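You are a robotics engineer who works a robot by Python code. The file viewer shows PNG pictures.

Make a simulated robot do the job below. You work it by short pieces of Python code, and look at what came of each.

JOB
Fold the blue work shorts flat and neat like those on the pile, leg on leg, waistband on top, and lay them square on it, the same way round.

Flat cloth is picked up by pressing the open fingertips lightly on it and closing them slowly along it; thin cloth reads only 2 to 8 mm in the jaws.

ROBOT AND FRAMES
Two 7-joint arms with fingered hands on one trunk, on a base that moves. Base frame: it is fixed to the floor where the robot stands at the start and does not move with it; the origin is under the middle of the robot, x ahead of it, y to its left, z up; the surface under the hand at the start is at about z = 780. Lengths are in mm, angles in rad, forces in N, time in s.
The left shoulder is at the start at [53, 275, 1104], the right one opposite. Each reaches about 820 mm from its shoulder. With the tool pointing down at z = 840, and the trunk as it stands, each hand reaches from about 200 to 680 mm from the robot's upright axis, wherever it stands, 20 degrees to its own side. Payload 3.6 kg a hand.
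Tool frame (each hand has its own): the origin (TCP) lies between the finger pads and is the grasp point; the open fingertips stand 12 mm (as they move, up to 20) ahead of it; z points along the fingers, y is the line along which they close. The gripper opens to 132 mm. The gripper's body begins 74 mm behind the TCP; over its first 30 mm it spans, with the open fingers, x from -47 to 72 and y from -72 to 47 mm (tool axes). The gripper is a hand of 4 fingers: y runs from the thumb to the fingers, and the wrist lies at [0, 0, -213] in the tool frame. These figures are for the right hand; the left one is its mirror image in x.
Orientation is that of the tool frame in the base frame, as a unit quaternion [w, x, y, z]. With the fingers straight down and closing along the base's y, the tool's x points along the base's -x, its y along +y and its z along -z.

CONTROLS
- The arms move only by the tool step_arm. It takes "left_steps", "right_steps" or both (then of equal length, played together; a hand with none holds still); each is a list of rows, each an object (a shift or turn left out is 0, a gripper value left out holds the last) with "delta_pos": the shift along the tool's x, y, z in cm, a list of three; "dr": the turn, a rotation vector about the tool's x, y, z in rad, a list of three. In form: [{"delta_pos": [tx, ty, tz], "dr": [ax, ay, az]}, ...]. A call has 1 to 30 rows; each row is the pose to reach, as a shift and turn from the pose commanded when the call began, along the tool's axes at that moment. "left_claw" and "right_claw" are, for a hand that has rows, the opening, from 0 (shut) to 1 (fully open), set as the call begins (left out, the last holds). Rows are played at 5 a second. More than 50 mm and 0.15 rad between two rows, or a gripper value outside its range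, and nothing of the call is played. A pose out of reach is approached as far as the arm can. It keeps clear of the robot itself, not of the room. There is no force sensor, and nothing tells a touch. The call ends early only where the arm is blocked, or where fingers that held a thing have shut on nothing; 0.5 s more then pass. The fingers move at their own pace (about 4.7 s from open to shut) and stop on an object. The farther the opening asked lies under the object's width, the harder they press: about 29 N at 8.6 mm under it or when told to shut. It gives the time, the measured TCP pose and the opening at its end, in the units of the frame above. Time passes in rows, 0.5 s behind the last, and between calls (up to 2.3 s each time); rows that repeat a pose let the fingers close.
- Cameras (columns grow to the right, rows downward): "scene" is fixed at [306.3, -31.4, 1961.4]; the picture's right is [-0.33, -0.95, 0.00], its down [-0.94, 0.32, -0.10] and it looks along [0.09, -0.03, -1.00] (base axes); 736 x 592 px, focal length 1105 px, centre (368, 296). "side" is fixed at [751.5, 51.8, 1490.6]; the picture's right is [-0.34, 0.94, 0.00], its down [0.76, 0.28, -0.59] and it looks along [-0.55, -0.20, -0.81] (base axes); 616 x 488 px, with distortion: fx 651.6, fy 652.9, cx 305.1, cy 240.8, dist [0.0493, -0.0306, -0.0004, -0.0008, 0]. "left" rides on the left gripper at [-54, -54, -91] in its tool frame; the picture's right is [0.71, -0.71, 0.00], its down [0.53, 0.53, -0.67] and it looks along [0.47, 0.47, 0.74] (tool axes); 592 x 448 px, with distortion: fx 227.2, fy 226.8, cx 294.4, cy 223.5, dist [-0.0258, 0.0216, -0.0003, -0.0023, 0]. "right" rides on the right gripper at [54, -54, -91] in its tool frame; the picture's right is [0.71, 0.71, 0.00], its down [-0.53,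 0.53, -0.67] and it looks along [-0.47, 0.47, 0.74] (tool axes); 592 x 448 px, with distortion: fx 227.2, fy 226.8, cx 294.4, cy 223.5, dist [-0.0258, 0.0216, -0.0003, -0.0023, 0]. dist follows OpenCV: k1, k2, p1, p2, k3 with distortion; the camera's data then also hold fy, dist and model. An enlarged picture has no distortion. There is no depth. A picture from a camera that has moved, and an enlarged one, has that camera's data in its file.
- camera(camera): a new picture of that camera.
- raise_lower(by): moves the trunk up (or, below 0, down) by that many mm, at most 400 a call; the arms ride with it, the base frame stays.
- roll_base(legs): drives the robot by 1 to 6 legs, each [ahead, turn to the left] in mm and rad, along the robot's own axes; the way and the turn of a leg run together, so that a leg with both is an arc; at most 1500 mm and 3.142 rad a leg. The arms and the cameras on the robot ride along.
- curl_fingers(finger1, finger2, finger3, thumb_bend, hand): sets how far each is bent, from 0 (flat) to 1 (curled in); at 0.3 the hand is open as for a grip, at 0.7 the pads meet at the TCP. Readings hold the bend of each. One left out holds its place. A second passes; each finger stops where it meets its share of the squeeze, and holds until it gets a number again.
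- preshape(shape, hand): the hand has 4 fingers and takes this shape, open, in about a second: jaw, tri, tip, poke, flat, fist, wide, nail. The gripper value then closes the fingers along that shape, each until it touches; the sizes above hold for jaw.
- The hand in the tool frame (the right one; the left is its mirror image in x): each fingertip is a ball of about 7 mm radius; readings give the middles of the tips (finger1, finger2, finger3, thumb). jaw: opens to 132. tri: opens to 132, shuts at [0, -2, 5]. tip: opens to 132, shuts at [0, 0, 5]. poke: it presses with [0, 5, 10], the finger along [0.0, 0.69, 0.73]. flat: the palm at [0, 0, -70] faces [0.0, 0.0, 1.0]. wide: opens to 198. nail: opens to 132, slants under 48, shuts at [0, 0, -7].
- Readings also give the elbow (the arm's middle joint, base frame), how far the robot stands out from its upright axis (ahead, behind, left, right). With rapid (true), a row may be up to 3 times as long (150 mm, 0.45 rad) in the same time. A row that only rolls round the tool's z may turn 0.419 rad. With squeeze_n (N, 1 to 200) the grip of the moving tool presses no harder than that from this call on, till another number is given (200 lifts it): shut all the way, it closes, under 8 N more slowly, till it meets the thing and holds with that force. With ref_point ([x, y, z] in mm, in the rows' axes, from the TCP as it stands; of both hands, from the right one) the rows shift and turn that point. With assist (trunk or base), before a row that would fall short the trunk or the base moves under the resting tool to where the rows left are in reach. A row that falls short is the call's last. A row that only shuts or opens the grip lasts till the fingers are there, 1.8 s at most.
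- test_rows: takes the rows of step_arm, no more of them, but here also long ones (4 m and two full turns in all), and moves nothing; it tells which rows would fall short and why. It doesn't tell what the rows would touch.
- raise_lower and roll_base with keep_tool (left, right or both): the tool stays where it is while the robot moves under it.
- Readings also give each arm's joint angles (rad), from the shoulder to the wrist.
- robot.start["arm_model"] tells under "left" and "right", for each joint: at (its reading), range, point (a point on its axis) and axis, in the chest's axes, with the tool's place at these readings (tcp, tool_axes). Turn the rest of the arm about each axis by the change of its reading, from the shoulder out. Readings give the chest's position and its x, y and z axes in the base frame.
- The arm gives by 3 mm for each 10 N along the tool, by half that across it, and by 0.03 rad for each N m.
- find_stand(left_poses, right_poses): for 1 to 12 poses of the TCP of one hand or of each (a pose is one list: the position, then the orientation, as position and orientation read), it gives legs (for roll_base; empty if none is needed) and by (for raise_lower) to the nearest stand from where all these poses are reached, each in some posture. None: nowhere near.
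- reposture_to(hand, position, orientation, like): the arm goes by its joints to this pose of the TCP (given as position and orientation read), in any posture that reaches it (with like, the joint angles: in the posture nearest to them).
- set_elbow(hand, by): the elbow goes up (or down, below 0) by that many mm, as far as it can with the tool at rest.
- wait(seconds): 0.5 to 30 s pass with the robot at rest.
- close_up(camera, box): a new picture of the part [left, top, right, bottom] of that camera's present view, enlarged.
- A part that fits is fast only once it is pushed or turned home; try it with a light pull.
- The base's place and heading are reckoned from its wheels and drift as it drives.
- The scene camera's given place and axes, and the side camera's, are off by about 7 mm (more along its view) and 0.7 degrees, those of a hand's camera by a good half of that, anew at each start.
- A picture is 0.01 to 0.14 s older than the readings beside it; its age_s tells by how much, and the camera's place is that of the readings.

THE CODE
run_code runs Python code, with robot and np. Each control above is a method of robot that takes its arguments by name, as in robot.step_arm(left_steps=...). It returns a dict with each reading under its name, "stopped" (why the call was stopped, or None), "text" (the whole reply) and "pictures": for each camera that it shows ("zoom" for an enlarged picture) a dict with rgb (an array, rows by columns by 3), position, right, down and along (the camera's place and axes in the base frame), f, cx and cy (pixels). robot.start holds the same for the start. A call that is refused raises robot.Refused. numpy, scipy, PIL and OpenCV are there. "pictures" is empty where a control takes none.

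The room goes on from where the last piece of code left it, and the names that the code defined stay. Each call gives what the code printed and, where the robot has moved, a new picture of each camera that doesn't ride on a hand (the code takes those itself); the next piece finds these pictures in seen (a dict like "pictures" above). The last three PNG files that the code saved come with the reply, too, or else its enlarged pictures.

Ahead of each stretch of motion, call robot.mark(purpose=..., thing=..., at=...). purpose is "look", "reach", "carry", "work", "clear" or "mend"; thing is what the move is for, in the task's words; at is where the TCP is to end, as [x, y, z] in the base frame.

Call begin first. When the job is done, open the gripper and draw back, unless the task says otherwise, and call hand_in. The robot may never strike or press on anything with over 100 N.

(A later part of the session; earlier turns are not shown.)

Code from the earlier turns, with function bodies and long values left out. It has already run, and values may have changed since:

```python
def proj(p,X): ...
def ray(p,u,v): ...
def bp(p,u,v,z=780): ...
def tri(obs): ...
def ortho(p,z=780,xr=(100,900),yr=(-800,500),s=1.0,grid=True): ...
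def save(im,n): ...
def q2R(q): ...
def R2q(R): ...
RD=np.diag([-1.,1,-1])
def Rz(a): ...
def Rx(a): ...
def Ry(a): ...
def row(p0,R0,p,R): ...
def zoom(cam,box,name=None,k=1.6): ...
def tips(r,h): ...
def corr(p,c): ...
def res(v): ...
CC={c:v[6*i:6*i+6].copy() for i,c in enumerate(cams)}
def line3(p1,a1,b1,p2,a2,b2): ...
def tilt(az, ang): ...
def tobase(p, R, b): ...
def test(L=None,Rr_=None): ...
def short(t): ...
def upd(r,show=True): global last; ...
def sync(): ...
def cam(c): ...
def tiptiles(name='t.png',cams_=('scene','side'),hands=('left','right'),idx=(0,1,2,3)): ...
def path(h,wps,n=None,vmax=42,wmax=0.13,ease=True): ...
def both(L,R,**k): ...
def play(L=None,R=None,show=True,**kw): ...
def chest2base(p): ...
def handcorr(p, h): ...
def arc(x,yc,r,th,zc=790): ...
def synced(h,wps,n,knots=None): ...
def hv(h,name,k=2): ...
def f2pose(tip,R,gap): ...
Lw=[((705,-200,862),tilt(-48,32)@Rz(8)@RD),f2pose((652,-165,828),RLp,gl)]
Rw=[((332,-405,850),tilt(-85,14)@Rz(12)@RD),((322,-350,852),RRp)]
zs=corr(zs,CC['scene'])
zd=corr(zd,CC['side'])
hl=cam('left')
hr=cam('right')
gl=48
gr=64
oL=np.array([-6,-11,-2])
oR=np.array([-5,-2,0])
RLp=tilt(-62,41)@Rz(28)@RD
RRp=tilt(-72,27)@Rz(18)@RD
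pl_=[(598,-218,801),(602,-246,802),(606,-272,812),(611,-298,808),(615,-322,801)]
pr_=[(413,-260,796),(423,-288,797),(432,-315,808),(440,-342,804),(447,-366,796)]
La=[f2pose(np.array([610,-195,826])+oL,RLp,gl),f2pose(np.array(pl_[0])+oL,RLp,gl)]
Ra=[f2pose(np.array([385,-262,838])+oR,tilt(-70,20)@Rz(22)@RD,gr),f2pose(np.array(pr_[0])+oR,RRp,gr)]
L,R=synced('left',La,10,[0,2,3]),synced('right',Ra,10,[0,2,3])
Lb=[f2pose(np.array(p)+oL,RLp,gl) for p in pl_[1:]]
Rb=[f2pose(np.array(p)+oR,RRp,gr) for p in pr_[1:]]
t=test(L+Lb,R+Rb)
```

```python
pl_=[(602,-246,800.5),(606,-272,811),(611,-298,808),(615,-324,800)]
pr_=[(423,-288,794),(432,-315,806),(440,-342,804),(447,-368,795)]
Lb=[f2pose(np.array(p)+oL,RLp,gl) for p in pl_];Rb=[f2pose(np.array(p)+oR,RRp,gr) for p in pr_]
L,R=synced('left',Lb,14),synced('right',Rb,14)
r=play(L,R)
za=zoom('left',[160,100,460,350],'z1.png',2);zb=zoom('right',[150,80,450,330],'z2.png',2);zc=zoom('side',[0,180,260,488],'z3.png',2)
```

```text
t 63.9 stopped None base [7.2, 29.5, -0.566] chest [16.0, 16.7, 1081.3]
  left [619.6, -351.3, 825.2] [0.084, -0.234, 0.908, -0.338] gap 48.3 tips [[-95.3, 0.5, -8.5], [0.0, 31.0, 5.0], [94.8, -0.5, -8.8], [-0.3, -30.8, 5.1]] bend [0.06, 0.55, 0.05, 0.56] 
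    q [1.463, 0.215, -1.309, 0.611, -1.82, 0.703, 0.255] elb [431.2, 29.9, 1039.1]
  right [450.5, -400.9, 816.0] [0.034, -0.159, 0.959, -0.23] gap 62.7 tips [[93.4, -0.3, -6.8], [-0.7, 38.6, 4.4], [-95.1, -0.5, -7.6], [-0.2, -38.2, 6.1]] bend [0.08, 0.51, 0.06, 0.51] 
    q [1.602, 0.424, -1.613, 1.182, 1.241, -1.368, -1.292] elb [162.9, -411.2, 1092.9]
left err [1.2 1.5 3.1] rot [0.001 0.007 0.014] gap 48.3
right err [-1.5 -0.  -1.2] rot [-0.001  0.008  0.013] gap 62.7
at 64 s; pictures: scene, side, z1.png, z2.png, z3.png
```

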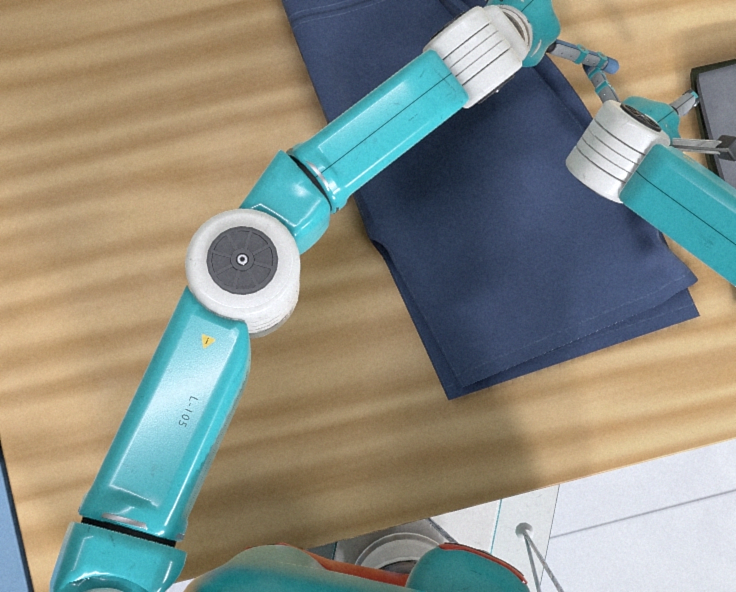

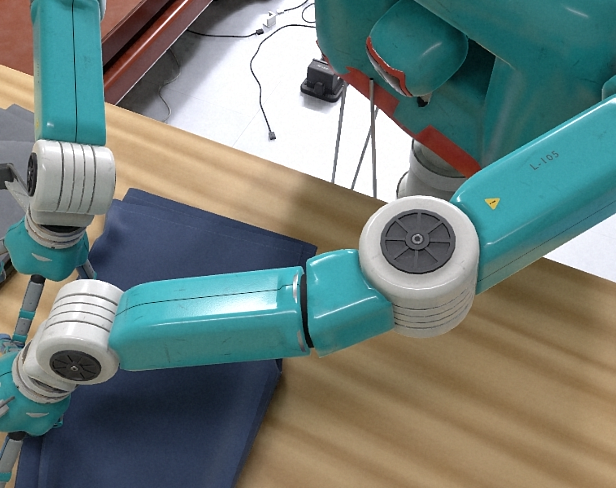

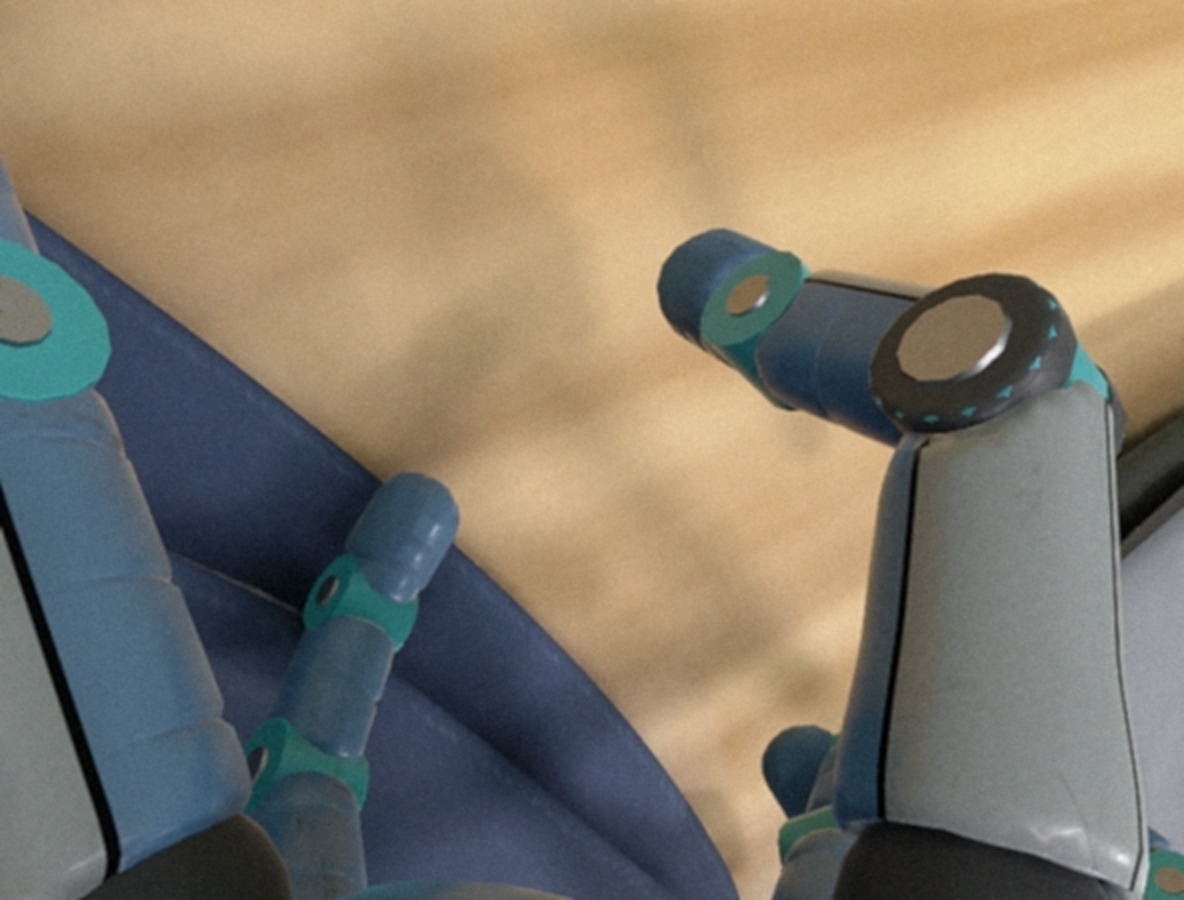

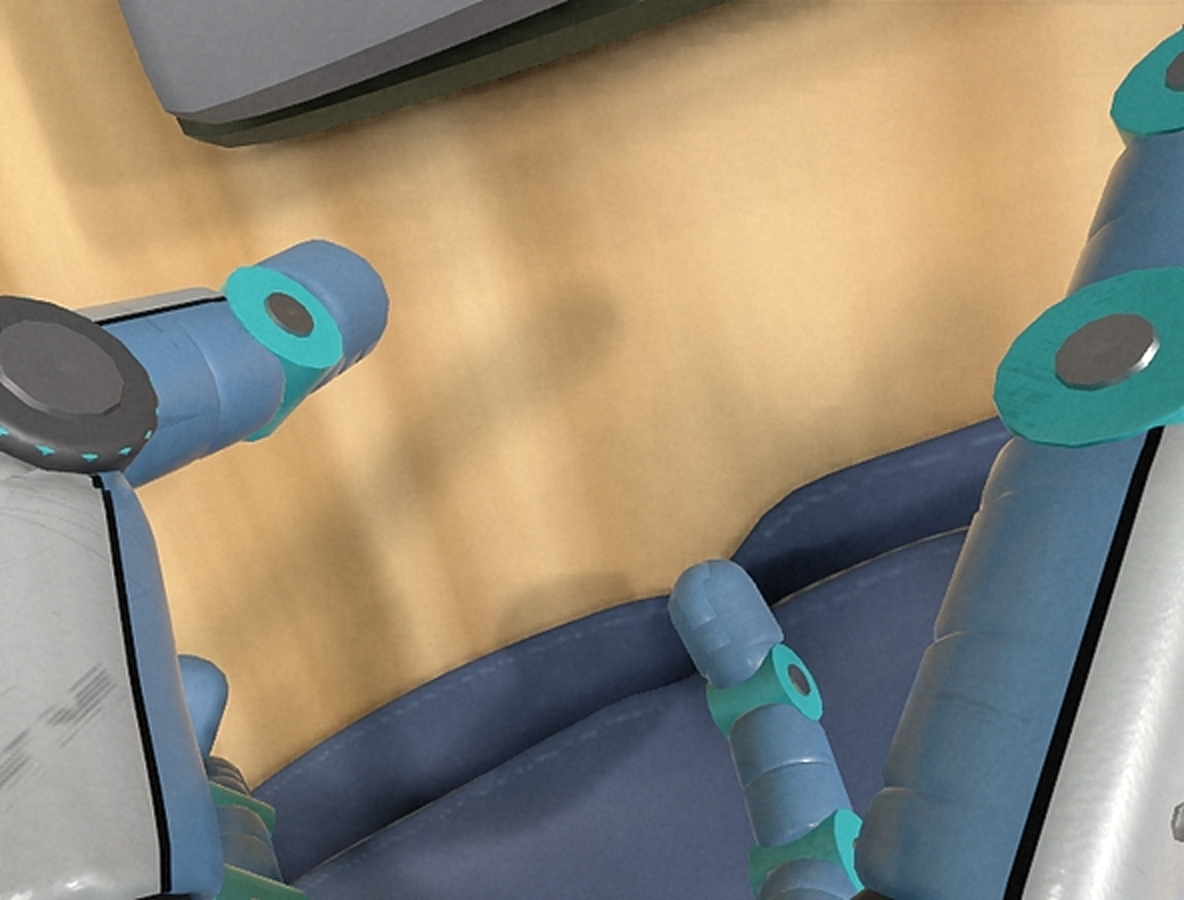

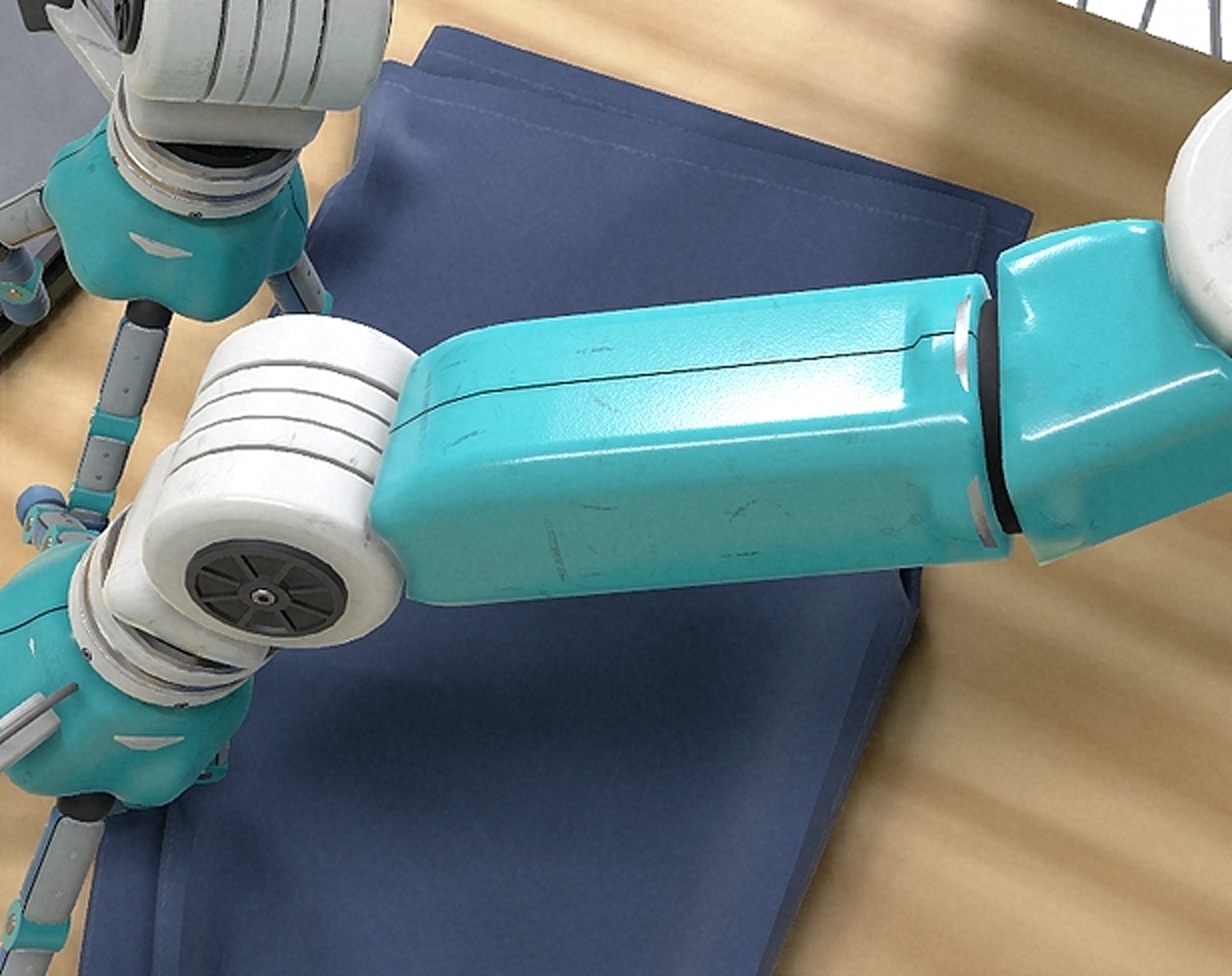

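```python
Lw=[((632,-343,846),RLp),((610,-250,915),tilt(-55,24)@Rz(5)@RD),((530,-90,985),Rz(-45)@RD)]
Rw=[((415,-408,832),RRp),((360,-450,930),tilt(-72,14)@Rz(-25)@RD),((310,-490,1030),Rz(-90)@RD)]
kn=[0,0.7,2.2,4]
L,R=synced('left',Lw,22,kn),synced('right',Rw,22,kn)
t=short(test(L,R));print(t)
if t.startswith('every'):
    robot.mark(purpose='clear',thing='blue work shorts, after the first fold; see the pile on the way',at=[310,-490,1030])
    r=play(L,R,left_claw=70/132,right_claw=70/132)
    hl=hv('left','l.png');hr=hv('right','r.png')
```

```text
every row is in reach
t 68.9 stopped None base [7.2, 29.5, -0.566] chest [15.8, 16.7, 1081.5]
  left [529.0, -89.9, 987.4] [0.002, 0.381, 0.925, -0.002] gap 69.5 tips [[-95.3, 0.5, -8.5], [-0.1, 41.5, 5.5], [96.3, 0.0, -9.5], [-0.5, -42.1, 5.3]] bend [0.06, 0.49, 0.05, 0.49] 
    q [1.681, 0.908, -1.255, 1.557, -1.367, 1.66, -0.773] elb [502.0, 198.0, 1168.8]
  right [309.8, -490.2, 1029.8] [0.0, 0.706, 0.708, 0.001] gap 69.5 tips [[93.4, -0.3, -6.8], [0.7, 41.4, 5.3], [-96.8, 0.3, -9.7], [0.2, -41.5, 6.6]] bend [0.08, 0.49, 0.04, 0.49] 
    q [1.754, 1.042, -1.328, 1.388, 1.841, -1.714, 0.169] elb [23.8, -511.0, 1195.1]
left err [-1.   0.1  2.4] rot [-0.005 -0.002  0.004] gap 69.5
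right err [-0.2 -0.2 -0.2] rot [ 0.001 -0.001  0.003] gap 69.5
at 69 s; pictures: scene, side, l.png, r.png
```

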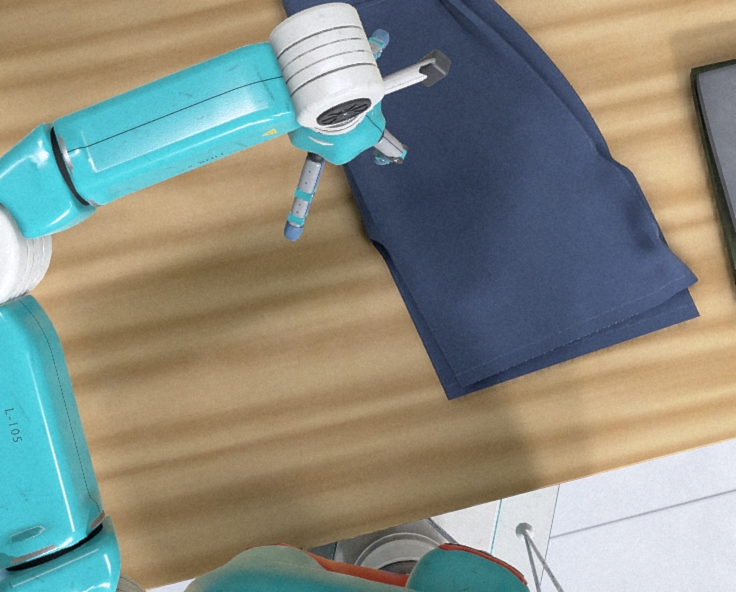

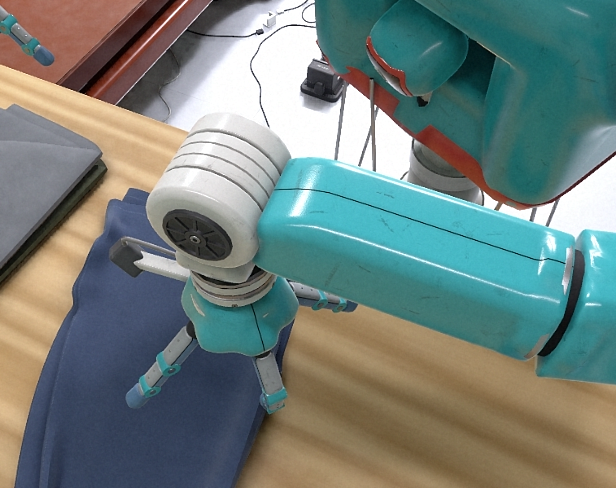

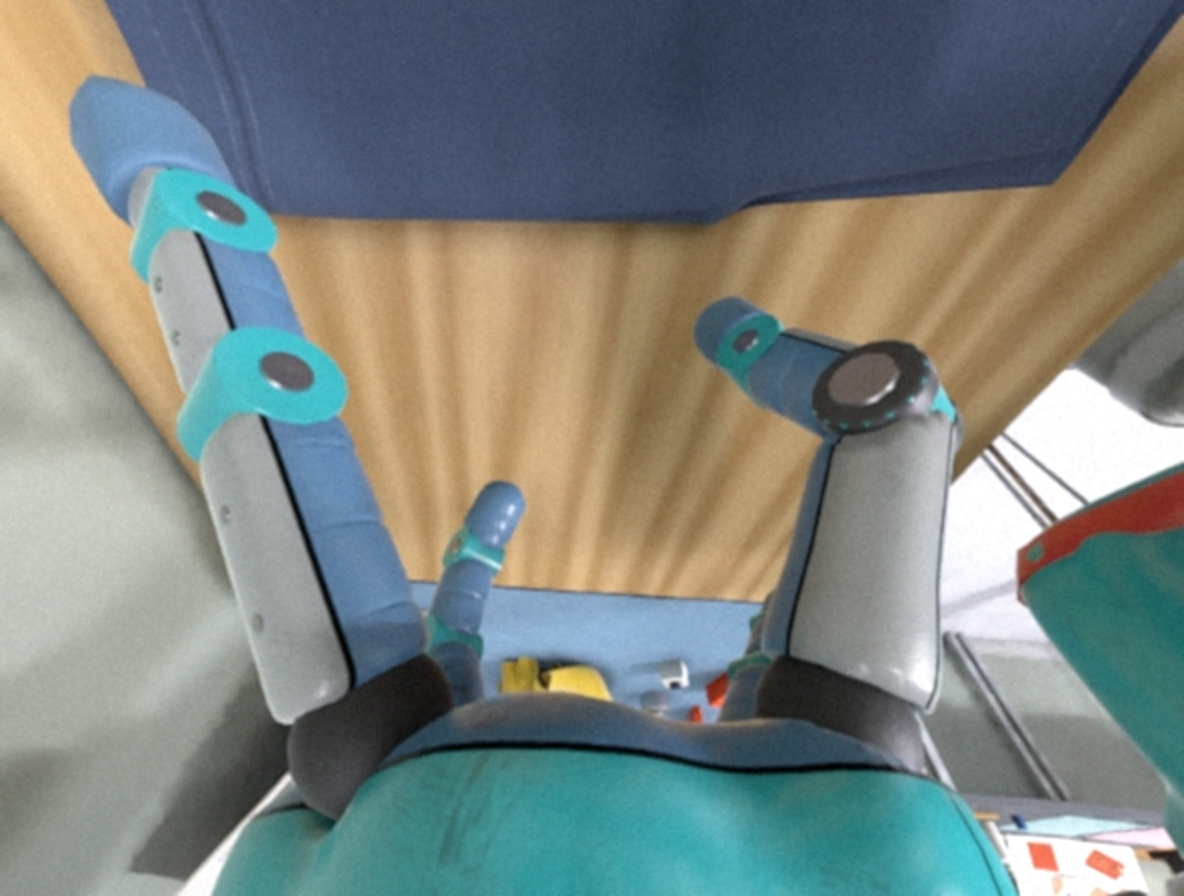

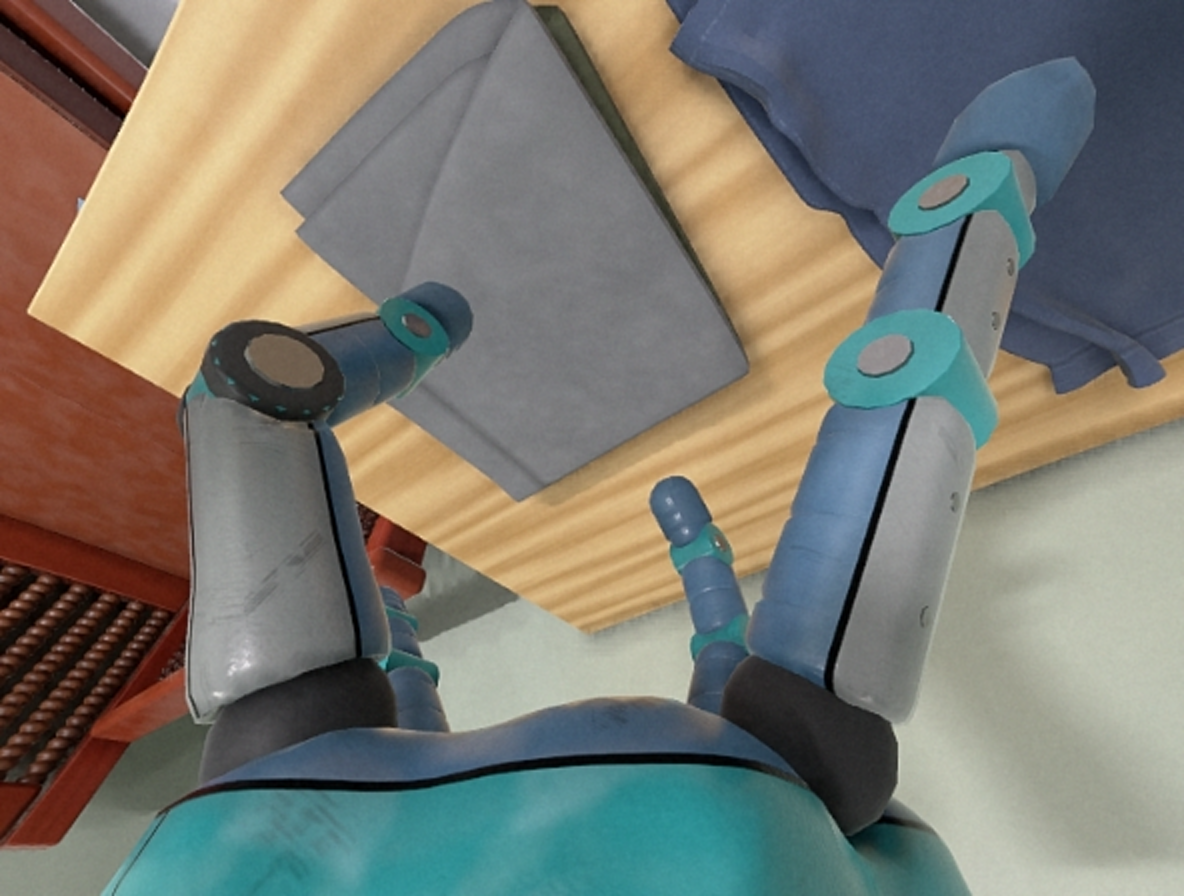

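```python
HR=handcorr(hr,'right');HL=handcorr(hl,'left');HRp=HR
s4=cam('scene');d4=cam('side')
print('pile corners')
print(tri([(HR,748/2,371/2),(s4,699,72)]))
print(tri([(HR,281/2,191/2),(d4,14.3,104.3)]),tri([(HR,297/2,232/2),(d4,5.3,109.3)]))
save(ortho(HR,z=815,xr=(50,800),yr=(-950,-150),s=1.5),'o1.png')
za=zoom('right',[470,120,592,230],'z1.png',2)
zs=corr(zoom('scene',[280,0,736,420]),CC['scene']);zd=corr(zoom('side',[0,160,330,488]),CC['side'])
save(np.hstack([ortho(zs,z=787,xr=(230,770),yr=(-420,-60),s=1.9),ortho(zd,z=787,xr=(230,770),yr=(-420,-60),s=1.9)]),'o2.png')
```

```text
pile corners
(array([ 515.162, -487.599,  773.783]), [np.float64(0.5418704764571396), np.float64(0.5418704764571065)])
(array([ 168.945, -636.713,  780.464]), [np.float64(3.1288429630456407), np.float64(3.128842963045862)]) (array([ 184.366, -649.709,  780.271]), [np.float64(2.496483656872426), np.float64(2.49648365687273)])
at 69 s; pictures: o1.png, z1.png, o2.png
```

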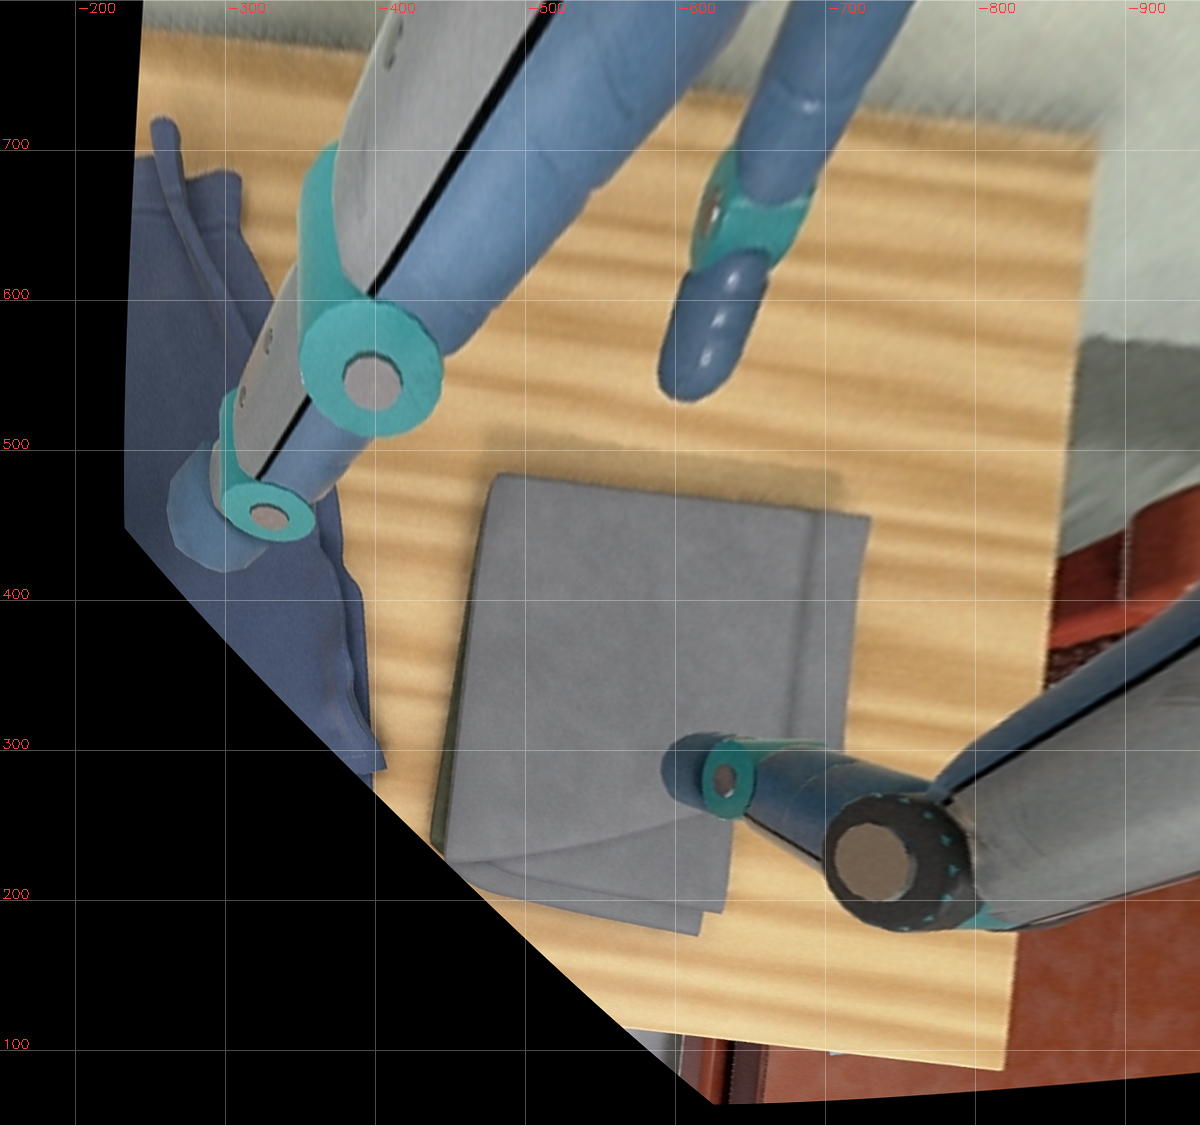

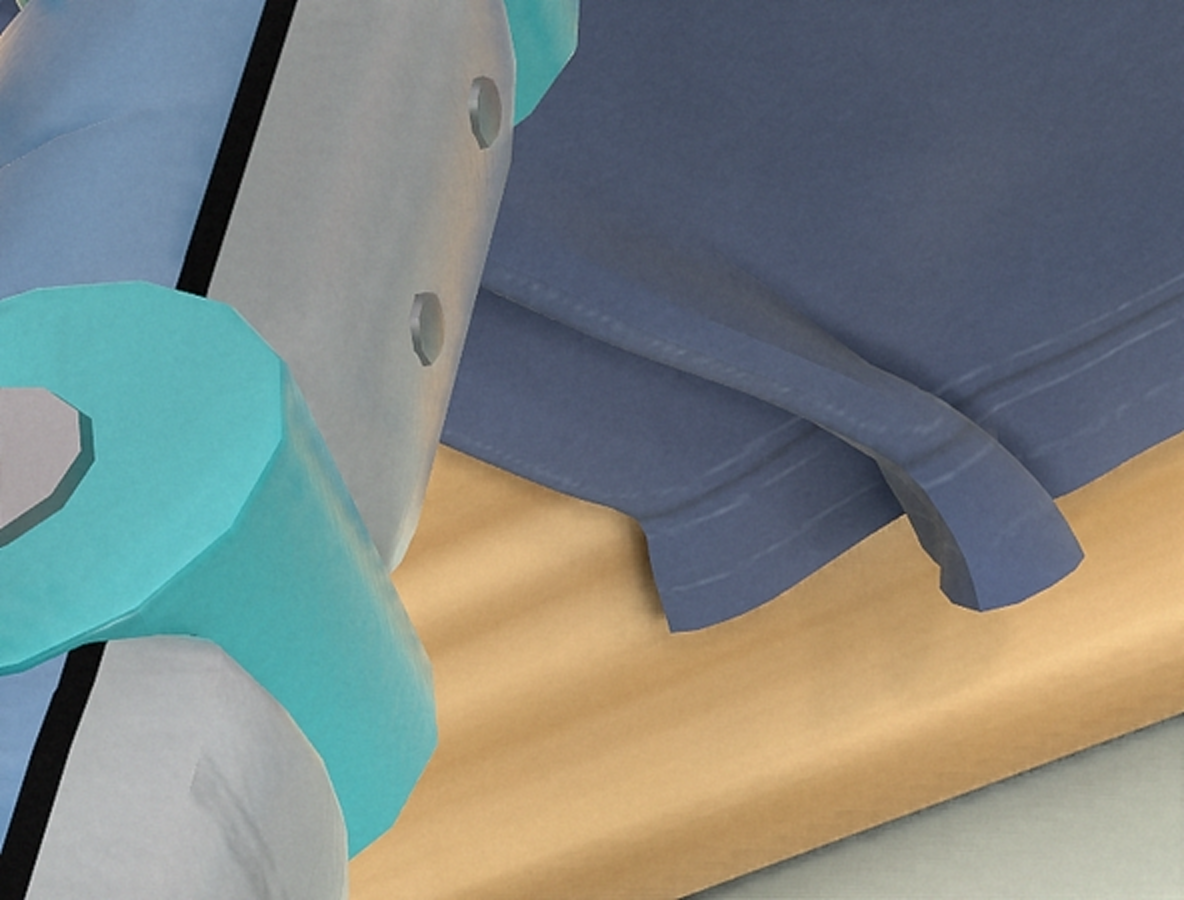

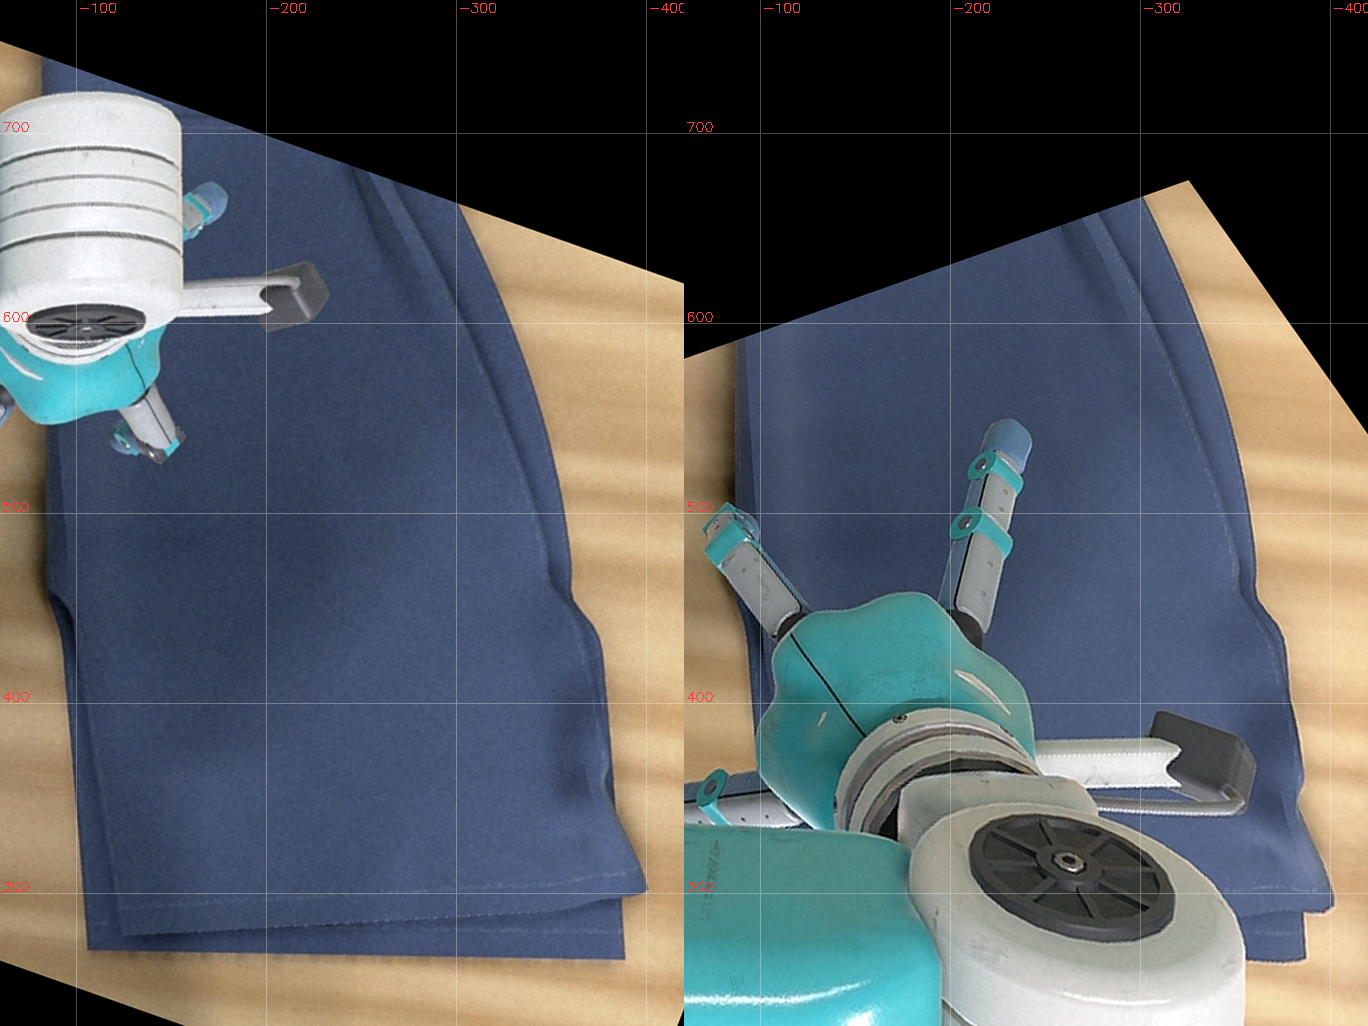

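```python
ZB=handcorr(zb,'right')
print('far-left top',tri([(ZB,168/2,112/2),(HR,748/2,371/2)]))
z1=zoom('right',[120,0,400,270],'z1.png',2); Z1=handcorr(z1,'right')
z2=zoom('side',[0,90,160,300],'z2.png',2); Z2=corr(z2,CC['side'])
z3=zoom('scene',[640,40,736,200],'z3.png',1.5); Z3=corr(z3,CC['scene'])
for n,uv in [('tableNR',(28,313)),('tableFR',(590,635)),('bottom notch',(842,213)),('bottom bump',(812,207)),('top hem corner',(669,48)),('wR',(1057,393))]:
    print(n,bp(HR,uv[0]/2,uv[1]/2,779).round(1),bp(HR,uv[0]/2,uv[1]/2,786).round(1))
print('world notch',bp(s4,614,160,782),'bump',bp(s4,633,172,782),'top hem',bp(s4,697,280,788))
```

```text
far-left top (array([ 513.184, -486.256,  778.87 ]), [np.float64(1.7402018746483359), np.float64(1.7402018746486323)])
tableNR [  67.5 -863.4  779. ] [  71.4 -854.7  786. ]
tableFR [ 769.6 -934.2  779. ] [ 759.1 -924.   786. ]
bottom notch [ 444.4 -370.4  779. ] [ 440.5 -371.8  786. ]
bottom bump [ 426.1 -383.7  779. ] [ 422.6 -384.7  786. ]
top hem corner [ 291.8 -403.8  779. ] [ 291.1 -404.5  786. ]
wR [ 732.4 -295.1  779. ] [ 722.7 -298.   786. ]
world notch [ 453.686 -363.417  782.   ] bump [ 434.499 -378.139  782.   ] top hem [ 301.782 -399.404  788.   ]
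at 69 s; pictures: z1.png, z2.png, z3.png
```

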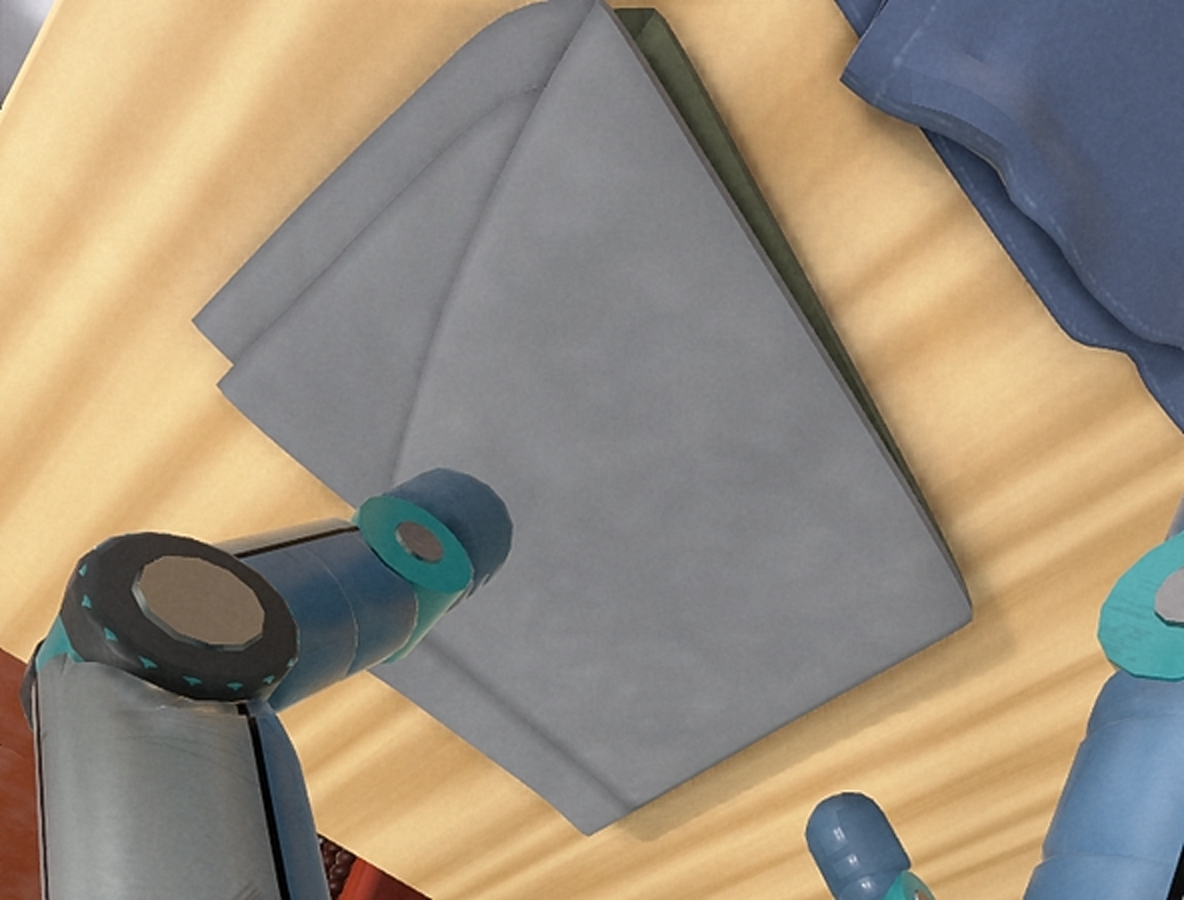

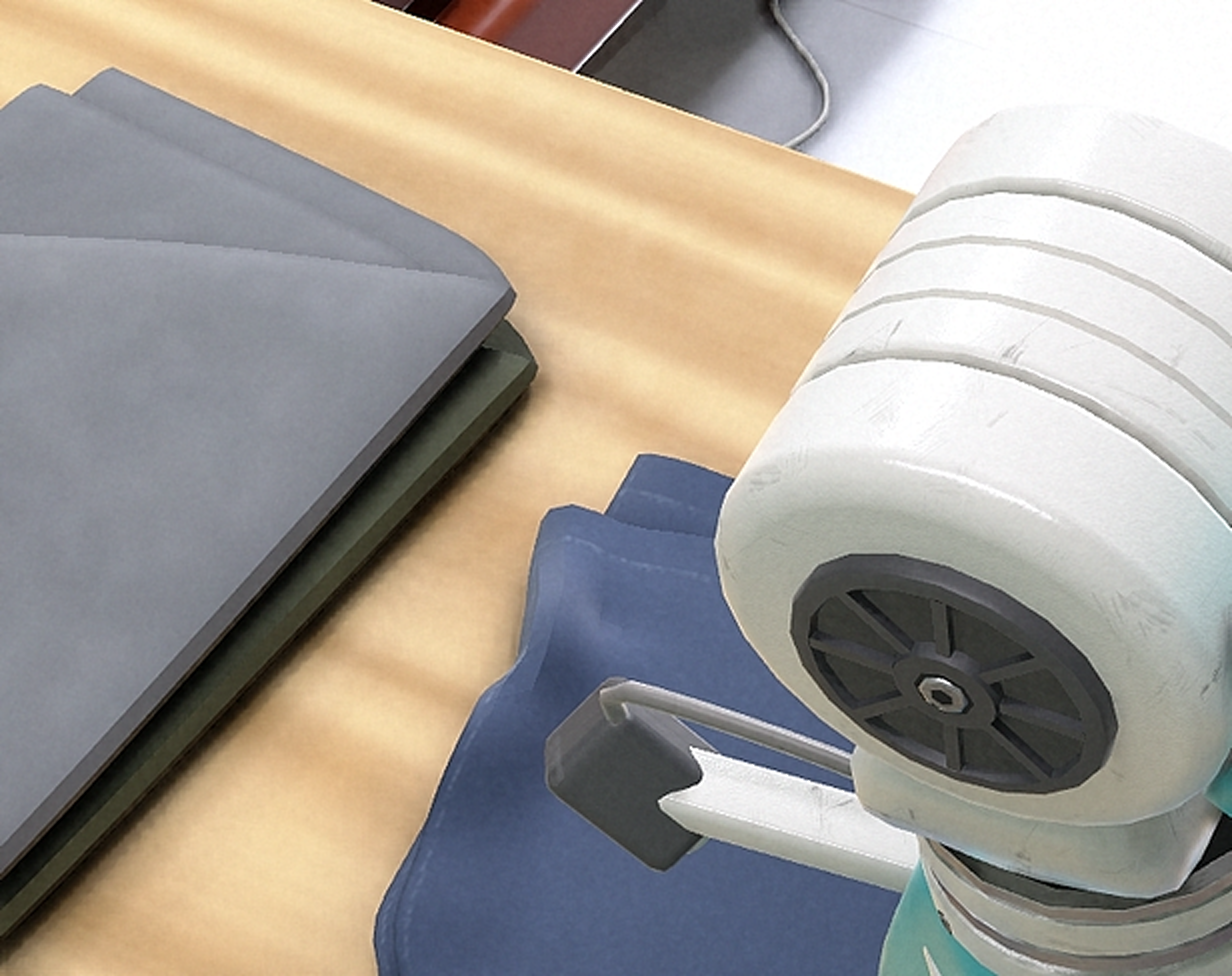

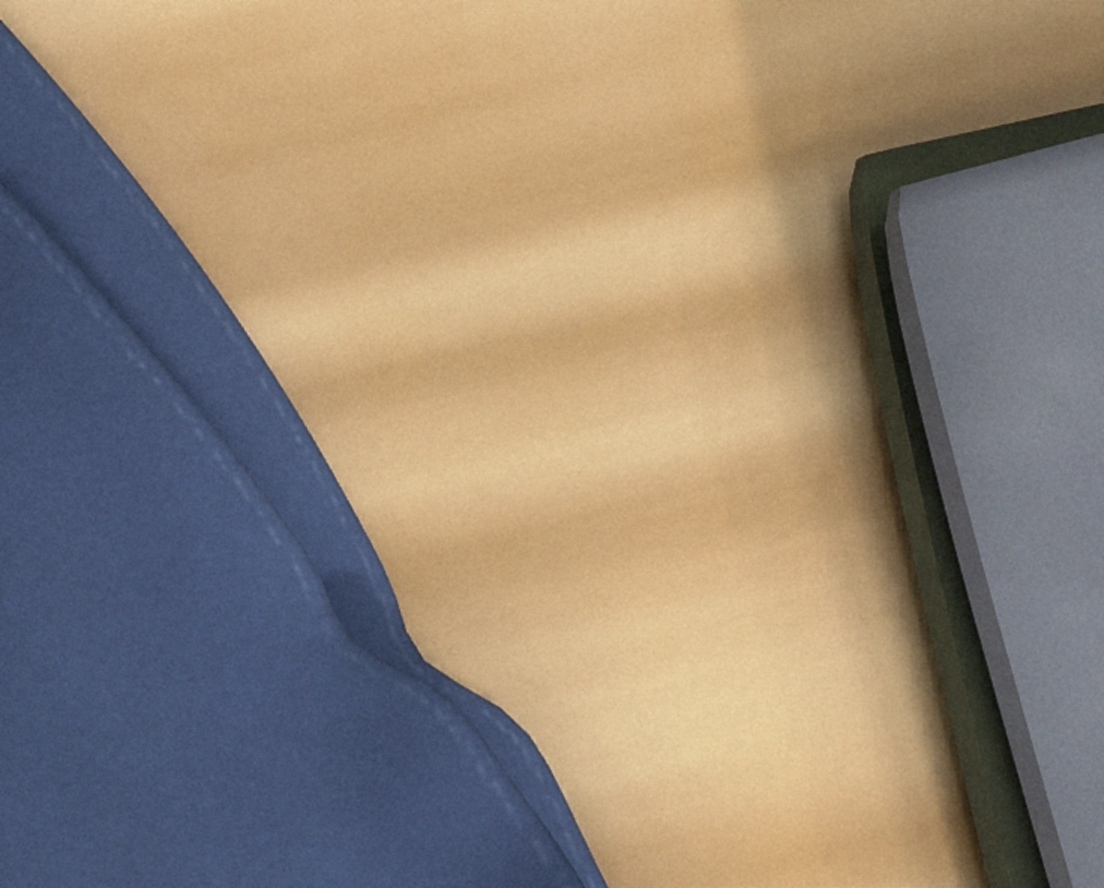

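```python
off=np.array([10,6,2.6,0,0,0])
Z1w=corr(Z1,off);HRw=corr(HR,off)
A={'hem1':[(Z1w,192/2,320/2),(Z2,113/2,68/2)],'hem2':[(Z1w,217/2,385/2),(Z2,42/2,85/2)],'green corner':[(Z1w,655/2,9/2),(Z2,533/2,360/2)],
   'grey corner':[(Z1w,598/2,-3/2),(Z2,510/2,283/2)],'far-left':[(Z1w,968/2,622/2),(Z3,902/1.5,186/1.5)]}
for k,o in A.items(): print(k,tri(o))
for z in (795,805,815):
    c=[bp(Z1w,u/2,v/2,z)[:2] for u,v in [(598,-3),(968,622),(590,834),(192,320),(217,385),(370,668)]]
    print(z,np.round(c).tolist(),'fold',np.linalg.norm(c[0]-c[1]).round(),'len',np.linalg.norm(c[1]-c[2]).round(),'scene FL',bp(Z3,902/1.5,186/1.5,z)[:2].round(),'side NL',bp(Z2,510/2,283/2,z)[:2].round())
# furniture to the right of the robot
zf=zoom('side',[0,0,300,140],'z1.png',2);zg=zoom('right',[0,0,220,448],'z2.png',2)
```

```text
hem1 (array([ 181.767, -622.543,  796.834]), [np.float64(1.723867575769041), np.float64(1.7238675757689652)])
hem2 (array([ 198.489, -637.769,  799.168]), [np.float64(1.418460675859865), np.float64(1.4184606758597216)])
green corner (array([ 247.56 , -430.855,  793.764]), [np.float64(0.4830974280167369), np.float64(0.4830974280164461)])
grey corner (array([ 235.149, -440.835,  811.747]), [np.float64(0.36979451388347134), np.float64(0.3697945138833035)])
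far-left (array([ 509.588, -479.51 ,  798.005]), [np.float64(0.67686395663484), np.float64(0.6768639566348701)])
795 [[233.0, -441.0], [512.0, -481.0], [481.0, -743.0], [180.0, -622.0], [197.0, -639.0], [313.0, -724.0]] fold 282.0 len 265.0 scene FL [ 510. -480.] side NL [ 223. -453.]
805 [[234.0, -441.0], [505.0, -479.0], [475.0, -734.0], [183.0, -616.0], [199.0, -633.0], [312.0, -715.0]] fold 273.0 len 257.0 scene FL [ 508. -476.] side NL [ 230. -446.]
815 [[235.0, -440.0], [497.0, -477.0], [468.0, -724.0], [186.0, -610.0], [201.0, -626.0], [310.0, -706.0]] fold 265.0 len 249.0 scene FL [ 506. -472.] side NL [ 238. -439.]
at 69 s; pictures: z1.png, z2.png
```

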